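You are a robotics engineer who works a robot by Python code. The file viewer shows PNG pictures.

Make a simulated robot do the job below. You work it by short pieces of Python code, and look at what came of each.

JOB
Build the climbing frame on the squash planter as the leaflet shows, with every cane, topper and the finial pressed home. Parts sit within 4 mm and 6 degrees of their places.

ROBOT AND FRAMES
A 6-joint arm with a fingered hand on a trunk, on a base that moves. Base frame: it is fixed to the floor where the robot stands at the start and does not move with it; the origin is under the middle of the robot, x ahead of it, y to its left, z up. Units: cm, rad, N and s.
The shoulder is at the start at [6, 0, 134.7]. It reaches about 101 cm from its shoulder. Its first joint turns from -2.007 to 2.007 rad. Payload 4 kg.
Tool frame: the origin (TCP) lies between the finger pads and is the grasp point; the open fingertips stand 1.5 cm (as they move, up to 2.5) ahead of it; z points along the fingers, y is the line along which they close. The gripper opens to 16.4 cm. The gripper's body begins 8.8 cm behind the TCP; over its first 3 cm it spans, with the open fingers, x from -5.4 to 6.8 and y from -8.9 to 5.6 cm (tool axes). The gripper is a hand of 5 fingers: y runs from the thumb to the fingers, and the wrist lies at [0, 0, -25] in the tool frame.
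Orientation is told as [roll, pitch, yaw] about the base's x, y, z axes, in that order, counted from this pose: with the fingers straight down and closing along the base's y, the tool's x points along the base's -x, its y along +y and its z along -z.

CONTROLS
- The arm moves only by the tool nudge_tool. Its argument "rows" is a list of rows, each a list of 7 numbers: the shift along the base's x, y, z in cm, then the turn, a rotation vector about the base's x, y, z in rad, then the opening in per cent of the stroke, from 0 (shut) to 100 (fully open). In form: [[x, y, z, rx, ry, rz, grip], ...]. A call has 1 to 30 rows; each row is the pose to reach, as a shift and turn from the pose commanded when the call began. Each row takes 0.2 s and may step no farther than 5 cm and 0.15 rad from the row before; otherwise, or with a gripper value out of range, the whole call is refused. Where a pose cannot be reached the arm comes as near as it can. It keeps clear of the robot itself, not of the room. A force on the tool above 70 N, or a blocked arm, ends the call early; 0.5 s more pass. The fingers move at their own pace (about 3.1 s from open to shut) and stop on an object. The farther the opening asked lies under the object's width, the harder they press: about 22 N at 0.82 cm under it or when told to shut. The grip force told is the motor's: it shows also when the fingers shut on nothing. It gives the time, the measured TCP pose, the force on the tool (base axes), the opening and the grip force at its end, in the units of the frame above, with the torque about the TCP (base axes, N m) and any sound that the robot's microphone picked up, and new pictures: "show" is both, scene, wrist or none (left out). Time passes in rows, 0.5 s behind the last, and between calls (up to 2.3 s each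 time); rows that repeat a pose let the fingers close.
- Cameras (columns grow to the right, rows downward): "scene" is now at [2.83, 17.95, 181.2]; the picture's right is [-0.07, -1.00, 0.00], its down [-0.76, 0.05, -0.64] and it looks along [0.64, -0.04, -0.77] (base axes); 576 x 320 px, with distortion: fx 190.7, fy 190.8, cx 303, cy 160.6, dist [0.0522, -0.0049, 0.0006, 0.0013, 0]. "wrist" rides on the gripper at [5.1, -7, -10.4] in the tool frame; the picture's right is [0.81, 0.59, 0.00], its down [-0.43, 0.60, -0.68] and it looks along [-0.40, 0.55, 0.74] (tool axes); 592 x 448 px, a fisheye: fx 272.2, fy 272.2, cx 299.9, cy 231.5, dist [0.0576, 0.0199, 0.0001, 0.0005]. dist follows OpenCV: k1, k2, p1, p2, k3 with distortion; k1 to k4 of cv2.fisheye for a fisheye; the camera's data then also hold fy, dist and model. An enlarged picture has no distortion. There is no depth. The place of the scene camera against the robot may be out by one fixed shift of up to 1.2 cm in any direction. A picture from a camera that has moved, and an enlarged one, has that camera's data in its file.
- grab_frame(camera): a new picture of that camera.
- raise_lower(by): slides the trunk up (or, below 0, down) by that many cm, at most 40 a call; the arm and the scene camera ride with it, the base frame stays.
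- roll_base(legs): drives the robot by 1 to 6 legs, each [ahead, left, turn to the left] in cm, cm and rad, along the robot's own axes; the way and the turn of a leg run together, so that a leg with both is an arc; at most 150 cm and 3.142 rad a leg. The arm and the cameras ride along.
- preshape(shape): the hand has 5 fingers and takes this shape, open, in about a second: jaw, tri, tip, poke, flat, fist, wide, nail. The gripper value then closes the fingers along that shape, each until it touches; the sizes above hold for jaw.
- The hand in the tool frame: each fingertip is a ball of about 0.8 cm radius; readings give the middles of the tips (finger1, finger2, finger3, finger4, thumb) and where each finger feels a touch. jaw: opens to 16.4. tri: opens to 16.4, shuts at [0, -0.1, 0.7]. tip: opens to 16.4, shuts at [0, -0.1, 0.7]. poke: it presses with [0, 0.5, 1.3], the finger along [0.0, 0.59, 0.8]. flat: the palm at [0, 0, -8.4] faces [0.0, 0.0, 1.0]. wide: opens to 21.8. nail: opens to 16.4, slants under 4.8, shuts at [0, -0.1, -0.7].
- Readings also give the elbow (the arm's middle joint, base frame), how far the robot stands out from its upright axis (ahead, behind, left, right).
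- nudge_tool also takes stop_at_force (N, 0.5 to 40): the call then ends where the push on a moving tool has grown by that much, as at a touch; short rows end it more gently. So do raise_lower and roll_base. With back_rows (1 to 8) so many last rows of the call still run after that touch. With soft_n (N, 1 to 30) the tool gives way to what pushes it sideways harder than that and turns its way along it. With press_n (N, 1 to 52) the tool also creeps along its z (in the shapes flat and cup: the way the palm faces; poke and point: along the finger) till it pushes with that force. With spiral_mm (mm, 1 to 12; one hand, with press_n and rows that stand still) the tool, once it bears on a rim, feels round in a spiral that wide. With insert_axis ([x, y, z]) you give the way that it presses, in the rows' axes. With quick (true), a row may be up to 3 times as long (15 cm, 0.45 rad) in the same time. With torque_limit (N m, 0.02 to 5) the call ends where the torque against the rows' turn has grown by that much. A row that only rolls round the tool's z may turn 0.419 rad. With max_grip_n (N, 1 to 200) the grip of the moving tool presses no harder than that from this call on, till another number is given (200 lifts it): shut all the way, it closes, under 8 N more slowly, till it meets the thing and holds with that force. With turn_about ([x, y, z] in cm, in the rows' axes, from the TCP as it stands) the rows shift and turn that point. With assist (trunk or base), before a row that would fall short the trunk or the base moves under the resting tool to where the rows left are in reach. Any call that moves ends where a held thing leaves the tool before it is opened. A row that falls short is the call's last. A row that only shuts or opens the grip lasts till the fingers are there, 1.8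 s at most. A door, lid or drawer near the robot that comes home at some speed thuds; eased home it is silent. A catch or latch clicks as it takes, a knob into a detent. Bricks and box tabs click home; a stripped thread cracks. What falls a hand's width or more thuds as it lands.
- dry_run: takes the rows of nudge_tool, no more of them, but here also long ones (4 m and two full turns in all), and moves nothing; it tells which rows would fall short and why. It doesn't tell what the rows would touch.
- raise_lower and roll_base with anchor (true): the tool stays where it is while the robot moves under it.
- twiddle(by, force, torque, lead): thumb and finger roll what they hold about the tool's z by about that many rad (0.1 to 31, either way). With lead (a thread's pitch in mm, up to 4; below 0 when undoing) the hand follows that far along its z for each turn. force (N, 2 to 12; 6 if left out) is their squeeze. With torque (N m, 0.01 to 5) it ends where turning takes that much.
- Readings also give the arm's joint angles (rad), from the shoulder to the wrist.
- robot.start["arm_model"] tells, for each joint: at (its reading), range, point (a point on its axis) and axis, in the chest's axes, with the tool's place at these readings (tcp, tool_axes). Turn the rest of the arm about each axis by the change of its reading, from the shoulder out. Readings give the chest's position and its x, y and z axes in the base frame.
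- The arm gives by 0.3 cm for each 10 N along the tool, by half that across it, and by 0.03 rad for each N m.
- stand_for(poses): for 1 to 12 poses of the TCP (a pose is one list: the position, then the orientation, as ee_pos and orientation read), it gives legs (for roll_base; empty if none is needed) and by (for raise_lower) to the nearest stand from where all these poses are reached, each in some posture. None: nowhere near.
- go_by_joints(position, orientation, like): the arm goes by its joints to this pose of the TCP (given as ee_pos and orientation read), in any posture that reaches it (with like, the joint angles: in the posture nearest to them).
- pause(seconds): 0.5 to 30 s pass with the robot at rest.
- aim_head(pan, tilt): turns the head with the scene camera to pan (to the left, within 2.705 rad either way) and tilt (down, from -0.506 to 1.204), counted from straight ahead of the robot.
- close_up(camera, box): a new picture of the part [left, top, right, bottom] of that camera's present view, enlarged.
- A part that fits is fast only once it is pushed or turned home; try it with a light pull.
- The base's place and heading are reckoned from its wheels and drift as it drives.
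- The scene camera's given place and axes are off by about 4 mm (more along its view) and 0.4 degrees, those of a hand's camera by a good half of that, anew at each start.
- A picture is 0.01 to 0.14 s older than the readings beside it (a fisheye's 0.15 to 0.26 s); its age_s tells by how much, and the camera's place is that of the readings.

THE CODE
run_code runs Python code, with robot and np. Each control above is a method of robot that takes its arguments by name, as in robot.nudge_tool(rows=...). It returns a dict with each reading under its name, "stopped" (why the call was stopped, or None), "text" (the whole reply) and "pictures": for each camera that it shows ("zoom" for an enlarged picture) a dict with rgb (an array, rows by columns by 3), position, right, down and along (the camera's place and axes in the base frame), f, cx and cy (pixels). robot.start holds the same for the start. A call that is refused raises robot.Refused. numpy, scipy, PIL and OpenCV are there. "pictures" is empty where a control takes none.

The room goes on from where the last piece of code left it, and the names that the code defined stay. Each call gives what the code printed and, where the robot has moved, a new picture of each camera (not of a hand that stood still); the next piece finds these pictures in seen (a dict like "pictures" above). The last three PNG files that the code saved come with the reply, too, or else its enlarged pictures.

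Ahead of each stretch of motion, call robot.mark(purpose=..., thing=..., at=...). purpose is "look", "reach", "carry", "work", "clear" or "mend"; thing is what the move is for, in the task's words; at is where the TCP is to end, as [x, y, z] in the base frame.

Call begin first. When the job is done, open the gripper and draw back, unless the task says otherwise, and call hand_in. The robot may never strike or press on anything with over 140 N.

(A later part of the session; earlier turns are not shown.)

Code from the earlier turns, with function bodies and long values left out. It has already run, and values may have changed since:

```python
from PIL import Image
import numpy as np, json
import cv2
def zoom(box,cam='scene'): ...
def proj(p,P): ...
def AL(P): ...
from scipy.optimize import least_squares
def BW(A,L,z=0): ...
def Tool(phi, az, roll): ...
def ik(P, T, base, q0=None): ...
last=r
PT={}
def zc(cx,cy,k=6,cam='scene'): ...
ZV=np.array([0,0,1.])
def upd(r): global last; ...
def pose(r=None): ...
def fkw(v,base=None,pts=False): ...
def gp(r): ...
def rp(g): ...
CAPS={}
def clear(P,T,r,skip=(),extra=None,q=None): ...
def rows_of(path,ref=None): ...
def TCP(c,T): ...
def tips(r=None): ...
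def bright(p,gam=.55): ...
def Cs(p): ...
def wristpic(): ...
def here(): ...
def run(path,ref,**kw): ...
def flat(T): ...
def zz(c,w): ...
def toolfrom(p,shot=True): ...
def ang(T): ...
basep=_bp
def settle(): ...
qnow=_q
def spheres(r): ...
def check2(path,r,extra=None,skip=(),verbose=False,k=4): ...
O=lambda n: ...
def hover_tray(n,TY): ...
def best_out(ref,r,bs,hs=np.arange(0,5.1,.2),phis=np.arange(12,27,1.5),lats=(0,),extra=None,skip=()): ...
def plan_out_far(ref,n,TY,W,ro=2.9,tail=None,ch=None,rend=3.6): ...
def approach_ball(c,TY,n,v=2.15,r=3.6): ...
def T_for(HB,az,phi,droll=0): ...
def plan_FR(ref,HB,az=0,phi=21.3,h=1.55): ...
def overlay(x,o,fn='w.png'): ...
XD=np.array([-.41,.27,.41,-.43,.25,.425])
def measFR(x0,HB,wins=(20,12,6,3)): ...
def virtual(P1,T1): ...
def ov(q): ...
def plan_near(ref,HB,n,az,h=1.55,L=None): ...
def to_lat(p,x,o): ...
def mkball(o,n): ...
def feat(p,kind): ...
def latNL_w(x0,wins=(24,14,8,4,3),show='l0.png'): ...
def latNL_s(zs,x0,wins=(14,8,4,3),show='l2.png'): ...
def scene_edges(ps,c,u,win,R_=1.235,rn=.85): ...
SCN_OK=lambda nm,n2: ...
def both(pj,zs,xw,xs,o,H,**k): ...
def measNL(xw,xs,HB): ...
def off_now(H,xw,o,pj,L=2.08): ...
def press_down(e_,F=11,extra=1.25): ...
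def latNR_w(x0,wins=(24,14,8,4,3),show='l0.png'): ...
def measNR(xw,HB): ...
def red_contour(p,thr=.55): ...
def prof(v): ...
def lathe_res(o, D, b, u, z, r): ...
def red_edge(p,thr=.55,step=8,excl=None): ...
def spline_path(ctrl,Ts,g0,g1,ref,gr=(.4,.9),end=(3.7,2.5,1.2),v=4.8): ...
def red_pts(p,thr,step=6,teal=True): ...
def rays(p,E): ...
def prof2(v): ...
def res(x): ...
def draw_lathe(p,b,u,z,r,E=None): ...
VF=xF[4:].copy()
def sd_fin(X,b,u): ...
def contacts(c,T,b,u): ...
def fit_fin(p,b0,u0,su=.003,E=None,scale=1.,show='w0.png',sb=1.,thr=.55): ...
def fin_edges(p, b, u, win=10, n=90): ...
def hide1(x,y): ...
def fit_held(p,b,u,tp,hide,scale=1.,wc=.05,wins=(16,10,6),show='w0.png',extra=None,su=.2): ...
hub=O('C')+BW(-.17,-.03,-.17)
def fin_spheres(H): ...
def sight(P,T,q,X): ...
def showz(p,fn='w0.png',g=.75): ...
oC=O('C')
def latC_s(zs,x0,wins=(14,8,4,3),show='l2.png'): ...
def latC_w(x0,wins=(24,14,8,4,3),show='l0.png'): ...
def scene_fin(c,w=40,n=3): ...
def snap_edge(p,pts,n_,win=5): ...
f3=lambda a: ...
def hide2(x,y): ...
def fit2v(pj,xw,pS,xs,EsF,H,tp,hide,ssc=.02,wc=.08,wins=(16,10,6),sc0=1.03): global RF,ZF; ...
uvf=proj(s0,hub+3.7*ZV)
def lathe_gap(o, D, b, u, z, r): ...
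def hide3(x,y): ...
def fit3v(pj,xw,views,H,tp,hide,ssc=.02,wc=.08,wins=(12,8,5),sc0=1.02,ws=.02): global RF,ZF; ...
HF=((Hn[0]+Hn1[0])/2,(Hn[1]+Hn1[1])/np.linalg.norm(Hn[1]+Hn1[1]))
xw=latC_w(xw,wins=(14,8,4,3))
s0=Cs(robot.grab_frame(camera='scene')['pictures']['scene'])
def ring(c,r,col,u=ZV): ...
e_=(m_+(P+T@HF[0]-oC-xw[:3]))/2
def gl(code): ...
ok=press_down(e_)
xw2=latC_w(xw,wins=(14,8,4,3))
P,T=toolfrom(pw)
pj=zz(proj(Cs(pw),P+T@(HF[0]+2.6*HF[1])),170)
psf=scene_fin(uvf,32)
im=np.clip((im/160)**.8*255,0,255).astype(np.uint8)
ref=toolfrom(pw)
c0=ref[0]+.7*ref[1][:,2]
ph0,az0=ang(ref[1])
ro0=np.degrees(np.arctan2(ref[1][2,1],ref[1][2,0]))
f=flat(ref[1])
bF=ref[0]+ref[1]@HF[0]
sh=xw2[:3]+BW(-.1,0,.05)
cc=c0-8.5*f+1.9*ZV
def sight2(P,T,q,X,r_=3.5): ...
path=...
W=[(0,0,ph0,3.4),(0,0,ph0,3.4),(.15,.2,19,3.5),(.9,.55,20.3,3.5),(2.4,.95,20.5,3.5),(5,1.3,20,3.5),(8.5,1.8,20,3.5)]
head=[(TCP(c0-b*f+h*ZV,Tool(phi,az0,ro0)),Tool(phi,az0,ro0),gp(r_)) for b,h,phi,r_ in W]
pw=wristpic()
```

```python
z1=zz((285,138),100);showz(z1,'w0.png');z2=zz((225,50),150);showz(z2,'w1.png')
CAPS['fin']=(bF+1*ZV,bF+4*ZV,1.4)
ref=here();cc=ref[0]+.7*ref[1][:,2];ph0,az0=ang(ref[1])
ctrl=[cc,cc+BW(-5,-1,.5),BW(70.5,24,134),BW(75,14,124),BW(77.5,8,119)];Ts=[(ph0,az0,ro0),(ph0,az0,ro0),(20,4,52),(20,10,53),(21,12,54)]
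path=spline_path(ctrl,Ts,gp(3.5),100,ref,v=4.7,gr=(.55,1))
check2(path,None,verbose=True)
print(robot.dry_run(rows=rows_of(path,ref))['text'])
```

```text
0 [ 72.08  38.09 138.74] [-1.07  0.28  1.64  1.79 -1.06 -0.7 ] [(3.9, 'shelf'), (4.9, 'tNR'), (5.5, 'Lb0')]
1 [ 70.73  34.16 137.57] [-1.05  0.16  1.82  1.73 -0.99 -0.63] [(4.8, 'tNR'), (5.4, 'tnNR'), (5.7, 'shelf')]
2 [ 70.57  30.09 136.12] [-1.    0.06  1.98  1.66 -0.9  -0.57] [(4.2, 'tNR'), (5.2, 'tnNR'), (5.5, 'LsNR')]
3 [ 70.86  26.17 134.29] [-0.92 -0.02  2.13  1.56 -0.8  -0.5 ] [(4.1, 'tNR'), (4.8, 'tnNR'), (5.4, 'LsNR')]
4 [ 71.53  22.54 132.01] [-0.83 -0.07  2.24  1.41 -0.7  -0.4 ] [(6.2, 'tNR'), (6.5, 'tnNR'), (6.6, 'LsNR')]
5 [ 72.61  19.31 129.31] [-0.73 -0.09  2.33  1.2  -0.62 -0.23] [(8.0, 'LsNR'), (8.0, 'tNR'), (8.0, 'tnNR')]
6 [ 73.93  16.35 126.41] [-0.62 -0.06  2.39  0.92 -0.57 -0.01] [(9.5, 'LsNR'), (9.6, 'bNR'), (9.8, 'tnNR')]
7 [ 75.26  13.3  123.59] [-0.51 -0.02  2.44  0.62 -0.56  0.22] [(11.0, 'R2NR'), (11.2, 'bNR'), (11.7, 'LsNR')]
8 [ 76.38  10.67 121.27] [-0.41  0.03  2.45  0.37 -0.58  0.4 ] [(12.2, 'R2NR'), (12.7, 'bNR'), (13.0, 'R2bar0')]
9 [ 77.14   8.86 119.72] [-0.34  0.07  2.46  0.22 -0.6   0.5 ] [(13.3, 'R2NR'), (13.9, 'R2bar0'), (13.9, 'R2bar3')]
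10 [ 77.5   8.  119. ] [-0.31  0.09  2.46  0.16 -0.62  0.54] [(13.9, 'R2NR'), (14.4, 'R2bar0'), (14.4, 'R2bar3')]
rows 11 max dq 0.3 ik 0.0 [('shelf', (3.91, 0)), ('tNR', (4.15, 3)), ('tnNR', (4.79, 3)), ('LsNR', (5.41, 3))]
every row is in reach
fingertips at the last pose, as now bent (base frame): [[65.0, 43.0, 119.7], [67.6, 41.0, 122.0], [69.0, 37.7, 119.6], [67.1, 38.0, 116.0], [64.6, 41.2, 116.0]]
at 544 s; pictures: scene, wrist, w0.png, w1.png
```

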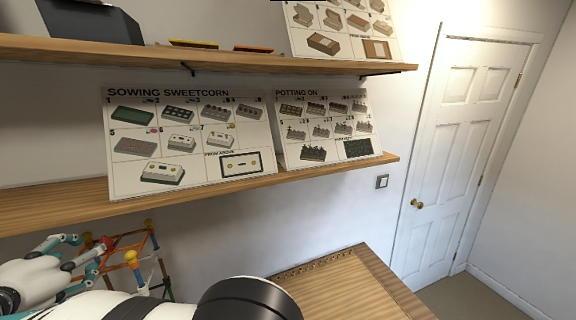

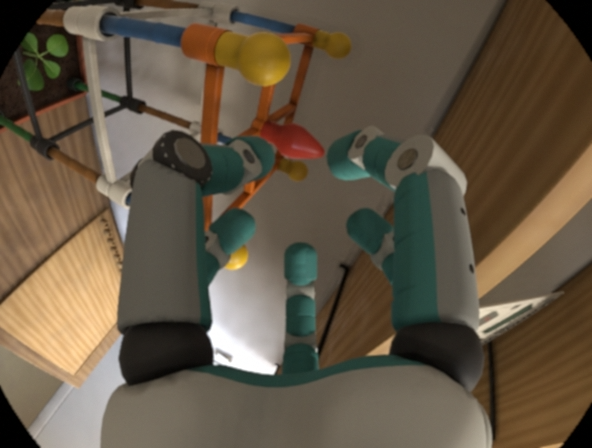

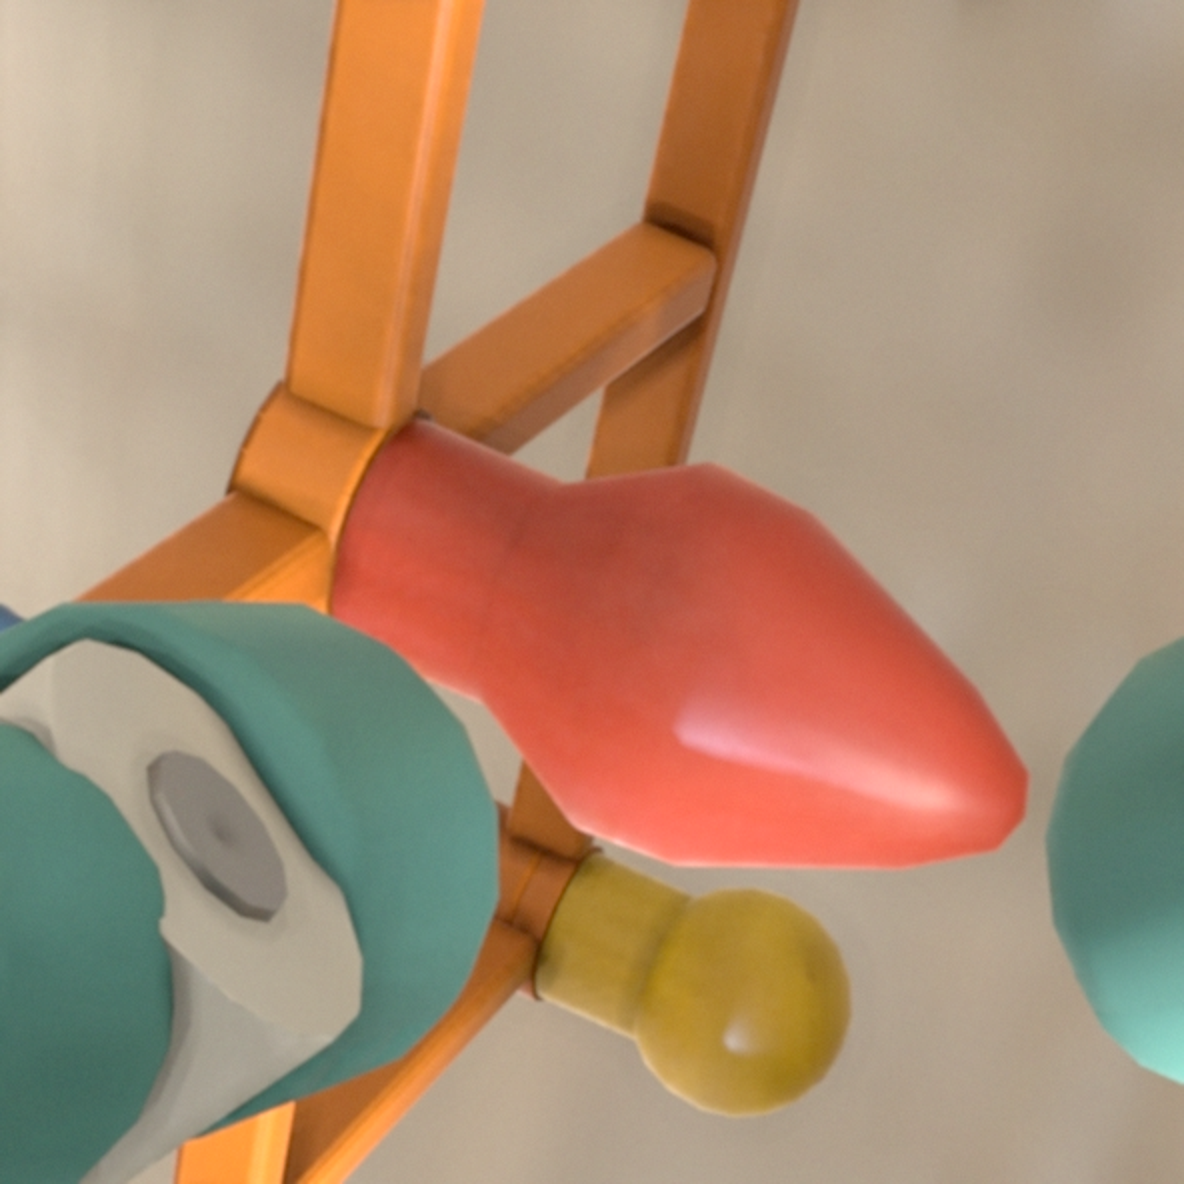

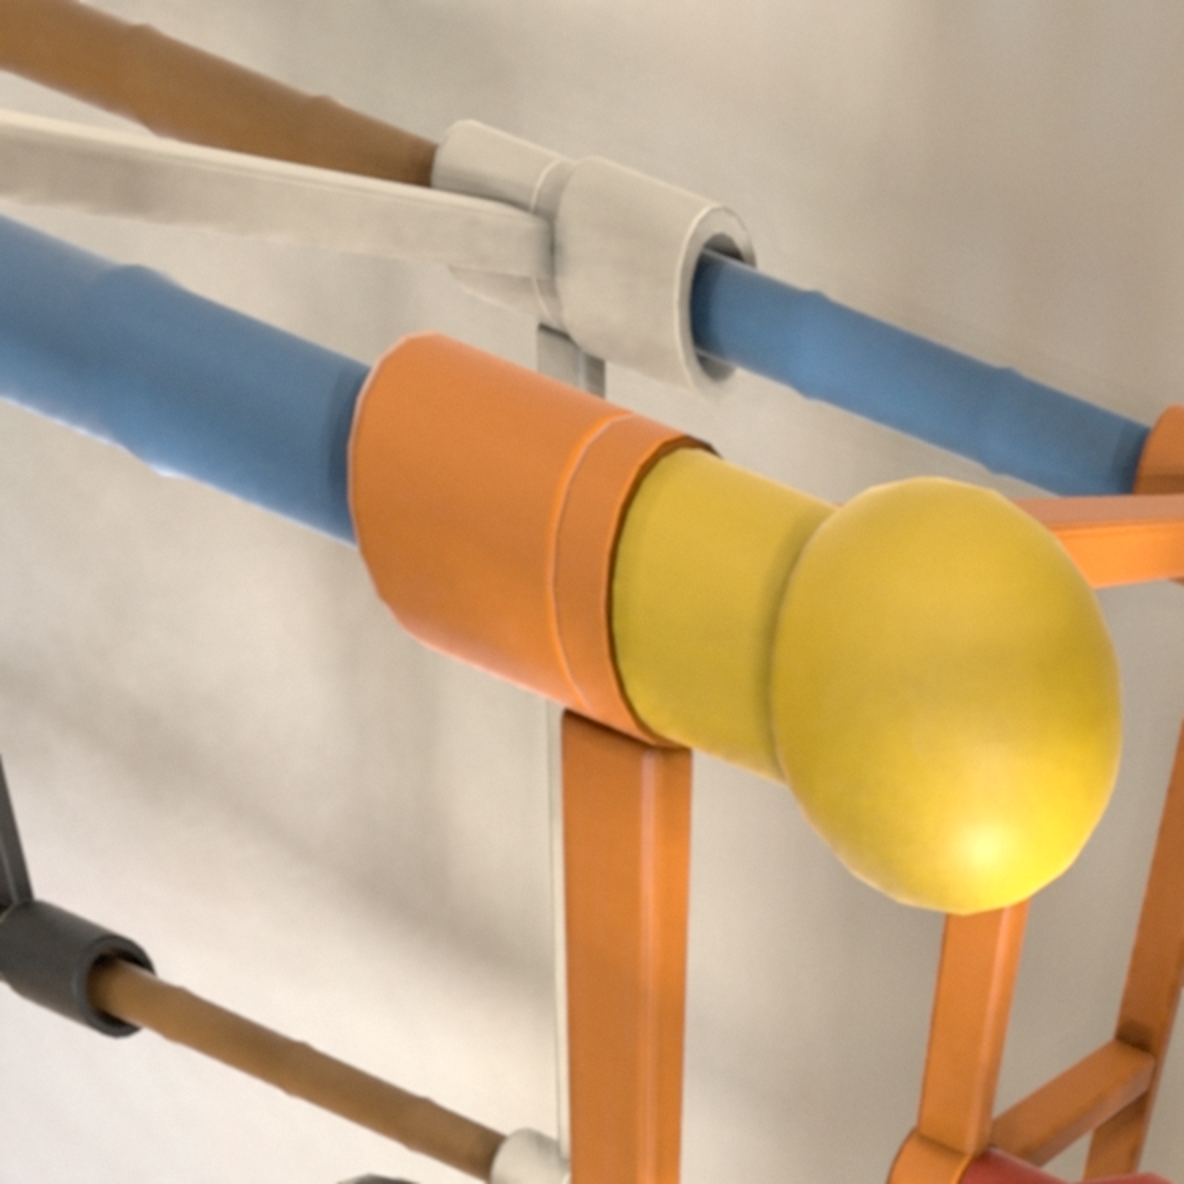

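```python
robot.mark(purpose='clear',thing='climbing frame',at=[float(v) for v in path[-1][0]])
r=run(path,ref)
robot.mark(purpose='look',thing='climbing frame',at=[float(v) for v in pose()[0]])
r=upd(robot.aim_head(pan=0.3,tilt=0.75));settle()
s0=Cs(robot.grab_frame(camera='scene')['pictures']['scene']);uv=proj(s0,oC-20*ZV);print(uv)
def tall(c,w,h,fn,k=3):
    p=Cs(zoom([c[0]-w/2,c[1]-h/2,c[0]+w/2,c[1]+h/2]));im=Image.fromarray(bright(p,.7)['rgb']);im.resize((im.width*k,im.height*k),Image.BICUBIC).save(fn);return p
pA=tall(proj(s0,oC-7*ZV),144,80,'s0.png');pB=tall(proj(s0,oC-33*ZV),144,80,'s1.png')
pL=tall(proj(s0,BW(78,62,95)),160,89,'s2.png')
```

```text
t 546.9 stopped None tipsC [ 77.58   7.62 118.61] F(A,L,z) [ 0.1  -0.49 -0.2 ] w 9.44 gf 0.0 q [-0.3   0.09  2.46  0.16 -0.62  0.54]
    joints allow a turn about the tool's z of: [2.443, -3.491]
[289.25 154.48]
at 549 s; pictures: scene, wrist, s0.png, s1.png, s2.png
```

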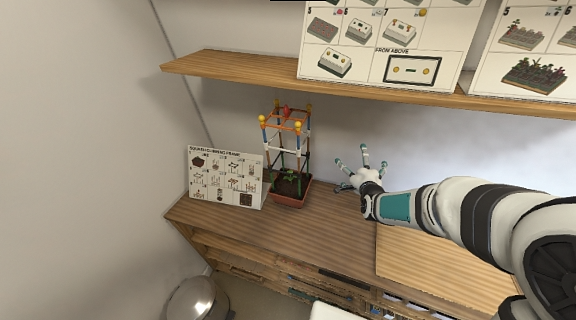

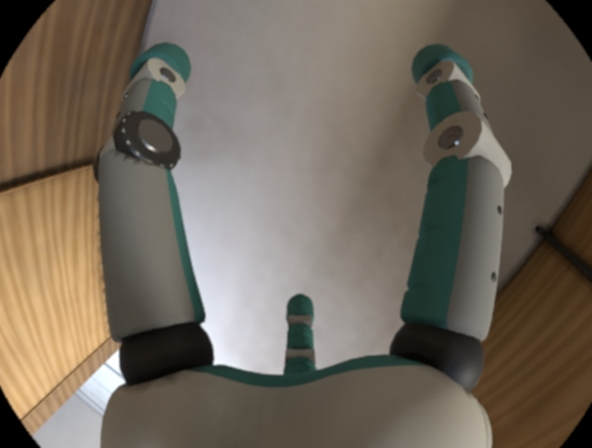

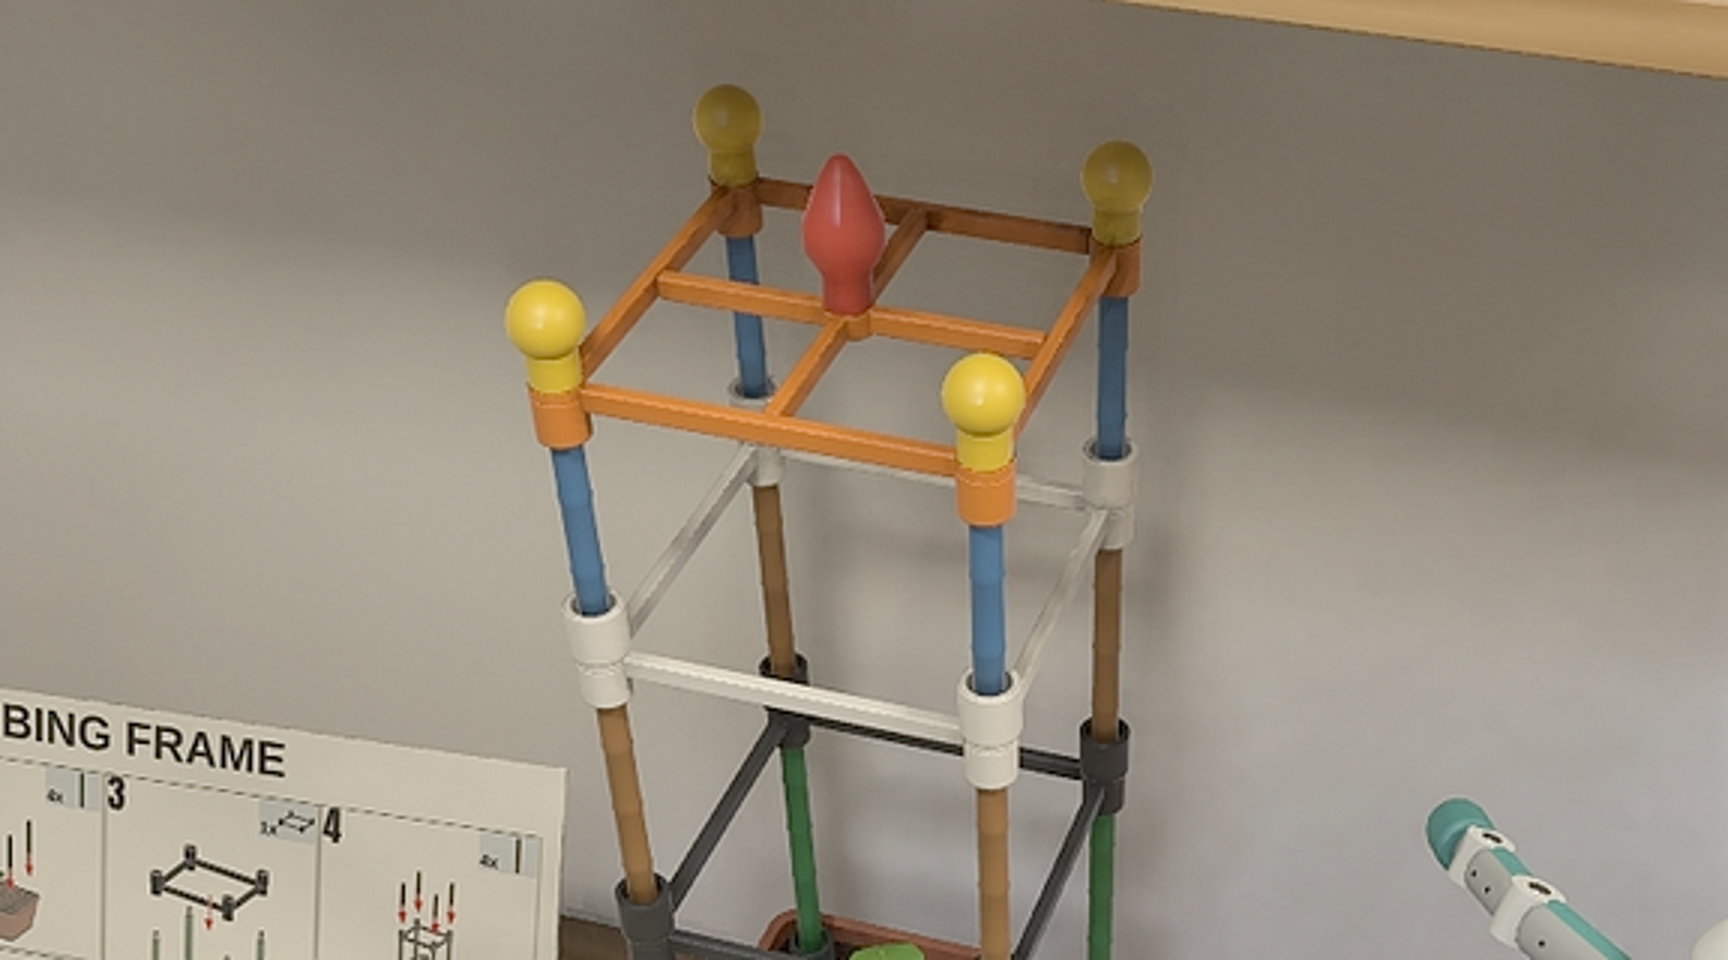

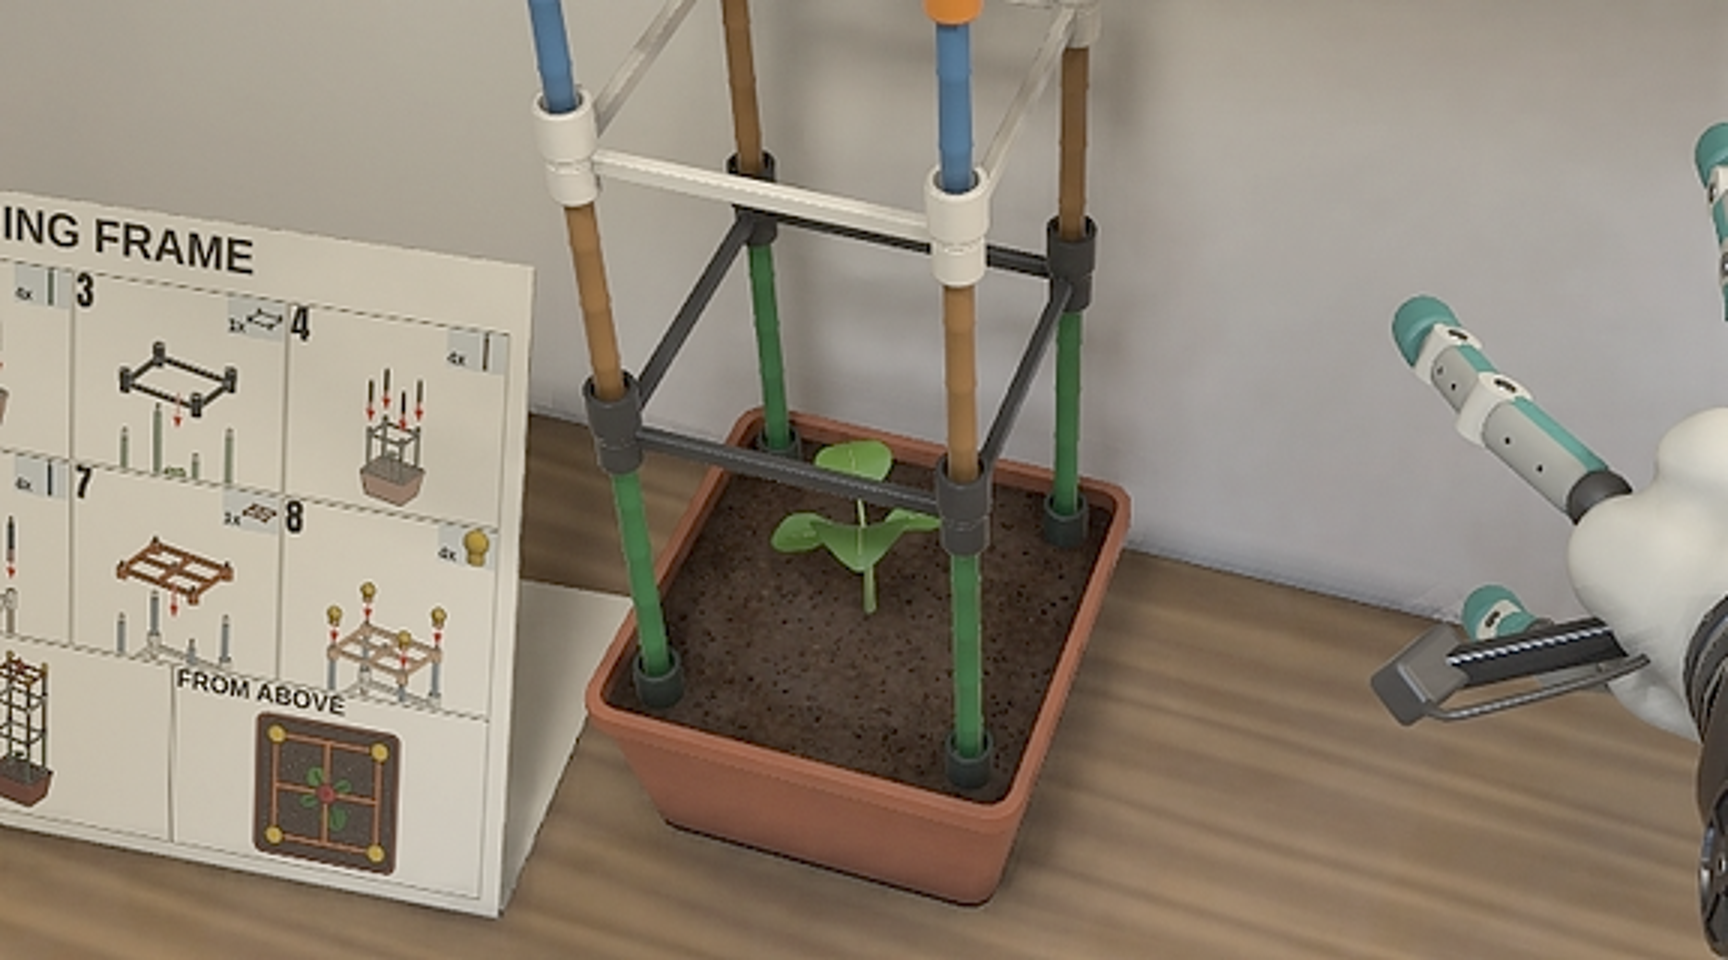

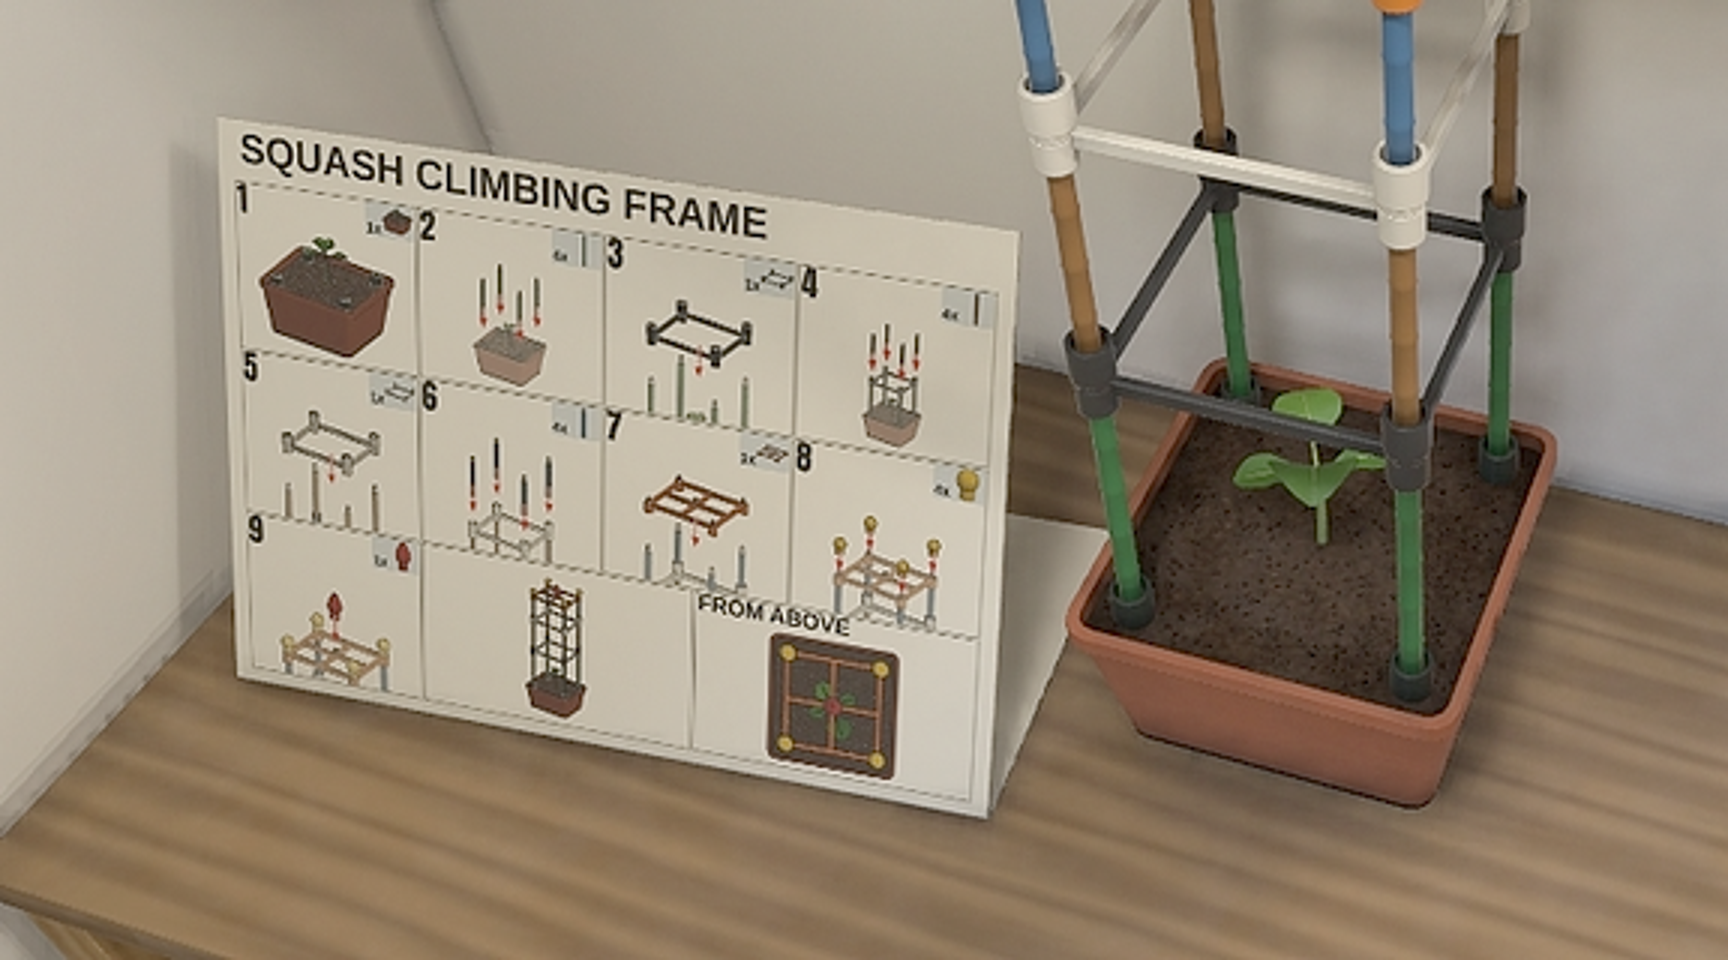

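```python
for k,v in PT.items():
    try: print(k,AL(np.array(v)),end='; ')
    except Exception: pass
print()
xs=latC_s(pA,np.r_[hub-oC,0,0,0,XD],wins=(10,6,4,3),show='junk.png')
pA2=to_lat(Cs(zc(*proj(s0,oC+2.5*ZV),12)),xs,oC)
Zp,Rp=prof2(VF);E=red_pts(pA2,.55,5,teal=False);fE=red_contour(pA2)
b,u,e=None,None,None
# outline of the finial against the grey wall only
I=pA2['rgb'].astype(float);m=((I[...,0]-I[...,1]>45)&(np.abs(I[...,1]-I[...,2])<22)).astype(np.uint8);m=cv2.morphologyEx(m,cv2.MORPH_OPEN,np.ones((3,3),np.uint8))
c_=max(cv2.findContours(m,cv2.RETR_EXTERNAL,cv2.CHAIN_APPROX_NONE)[0],key=cv2.contourArea)[::5,0].astype(float);Rr=rays(pA2,c_)
d=oC-pA2['position'];s_=np.cross(ZV,d);s_/=np.linalg.norm(s_)
o=least_squares(lambda x:lathe_res(*Rr,oC+x[0]*s_+x[1]*ZV,(ZV+x[2]*s_)/np.hypot(1,x[2]),Zp*1.014,Rp*1.014)-x[3],np.zeros(4)+1e-3,loss='soft_l1',f_scale=.03,diff_step=None,x_scale=[.1,.1,.02,.05])
print('finial: sideways off',round(o.x[0],2),'height off',round(o.x[1],2),'lean deg',round(np.degrees(o.x[2]),1))
Image.fromarray(draw_lathe(pA2,oC,ZV,Zp*1.014,Rp*1.014)).resize((1152,640),Image.BICUBIC).save('s0.png')
```

```text
FL [91.35 46.49 93.01]; FR [91.13 32.11 93.02]; NL [76.98 46.71 93.01]; NR [76.76 32.33 93.01]; bE [ 72.43 -11.92  86.7 ]; bF [ 72.69 -26.29  86.7 ]; bG [ 58.32 -26.56  86.7 ]; bH [ 58.06 -12.19  86.7 ]; c1 [ 93.66 -10.4   99.17]; c10 [ 93.41 -47.16  93.2 ]; c11 [ 93.44 -51.31  99.17]; c12 [ 93.48 -55.4   96.16]; c2 [ 93.63 -14.46  93.2 ]; c3 [ 93.64 -18.55  96.16]; c4 [ 93.66 -10.36  96.17]; c5 [ 93.55 -26.75  99.17]; c6 [ 93.51 -30.83  93.2 ]; c7 [ 93.52 -34.91  93.2 ]; c8 [ 93.47 -39.02  99.16]; c9 [ 93.48 -43.11  96.16]; fin [ 61.15 -30.91  87.92]; oC [ 83.46 -23.22  85.57]; oFL [ 90.63 -16.02  85.57]; oFR [ 90.65 -30.4   85.57]; oNL [ 76.26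 -16.04  85.56]; oNR [ 76.27 -30.41  85.56]; wA [ 71.31 -34.83  86.7 ]; wB [ 71.18 -49.19  86.7 ]; wC [ 56.8  -49.06  86.7 ]; wD [ 56.94 -34.69  86.7 ]; y1 [ 79.24 -40.15  84.84]; y2 [ 85.17 -44.61  84.9 ]; y3 [ 90.18 -44.52  84.87]; y4 [ 89.13 -38.48  84.91]; k1 [ 93.66 -10.36  84.83]; k2 [ 93.64 -14.46  84.83]; k3 [ 93.62 -18.55  84.83]; k4 [ 93.59 -22.65  84.83]; k5 [ 93.56 -26.74  84.83]; k6 [ 93.5  -30.83  84.83]; k7 [ 93.52 -34.89  84.82]; BNR [ 76.76  32.33 109.9 ]; BNL [ 76.98  46.71 109.9 ]; BFL [ 91.35  46.49 109.9 ]; BFR [ 91.13  32.11 109.9 ]; WNR [ 76.76  32.33 123.9 ]; WNL [ 76.98  46.71 123.9 ]; WFL [ 91.35  46.49 123.9 ]; WFR [ 91.13  32.11 123.9 ]; ONR [ 76.78  32.37 132.85]; ONL [ 76.93  46.75 132.85]; OFL [ 91.31  46.59 132.85]; OFR [ 91.16  32.21 132.85]; OC [ 84.04  39.48 132.85]; 
scene [-0.17  0.07  0.05] [0.07 0.04 0.29] 0.24 [0.18 0.17 0.15 0.   0.   0.  ]
finial: sideways off -0.03 height off -0.09 lean deg -0.0
at 549 s; pictures: junk.png, s0.png
```

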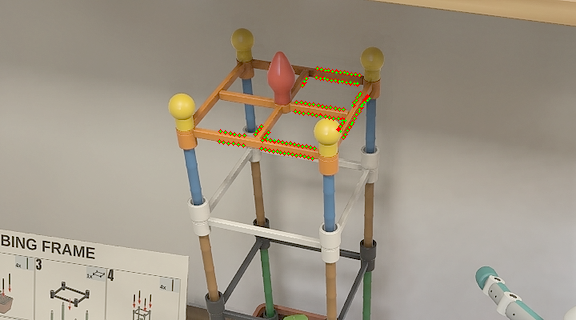

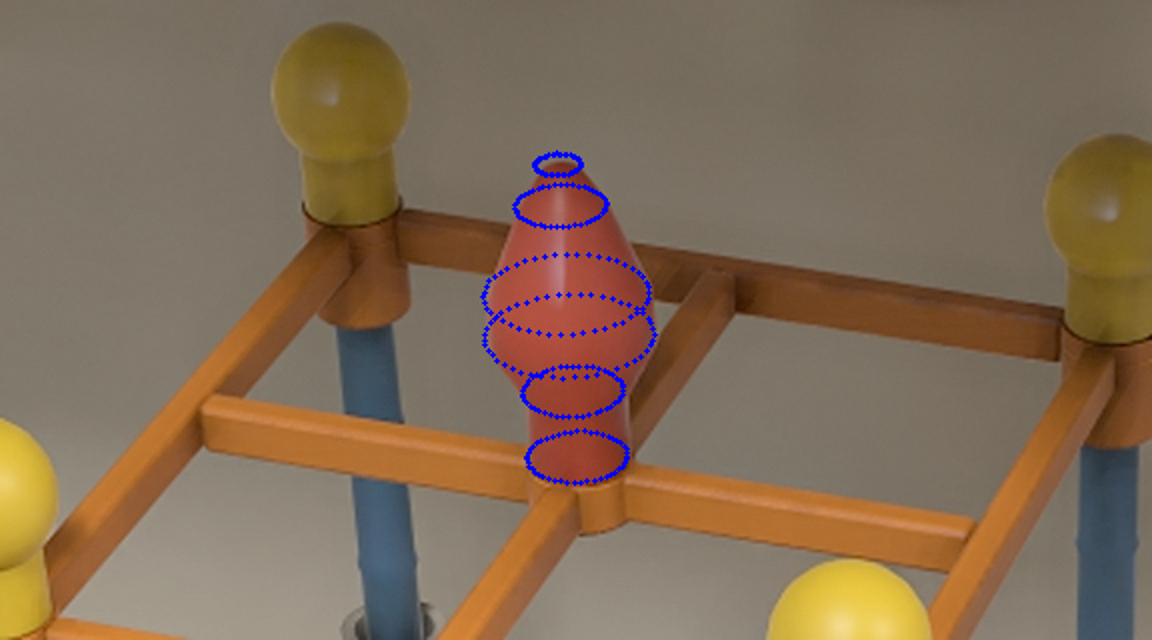

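Request:
hand_in()

```text
Handed in.
```

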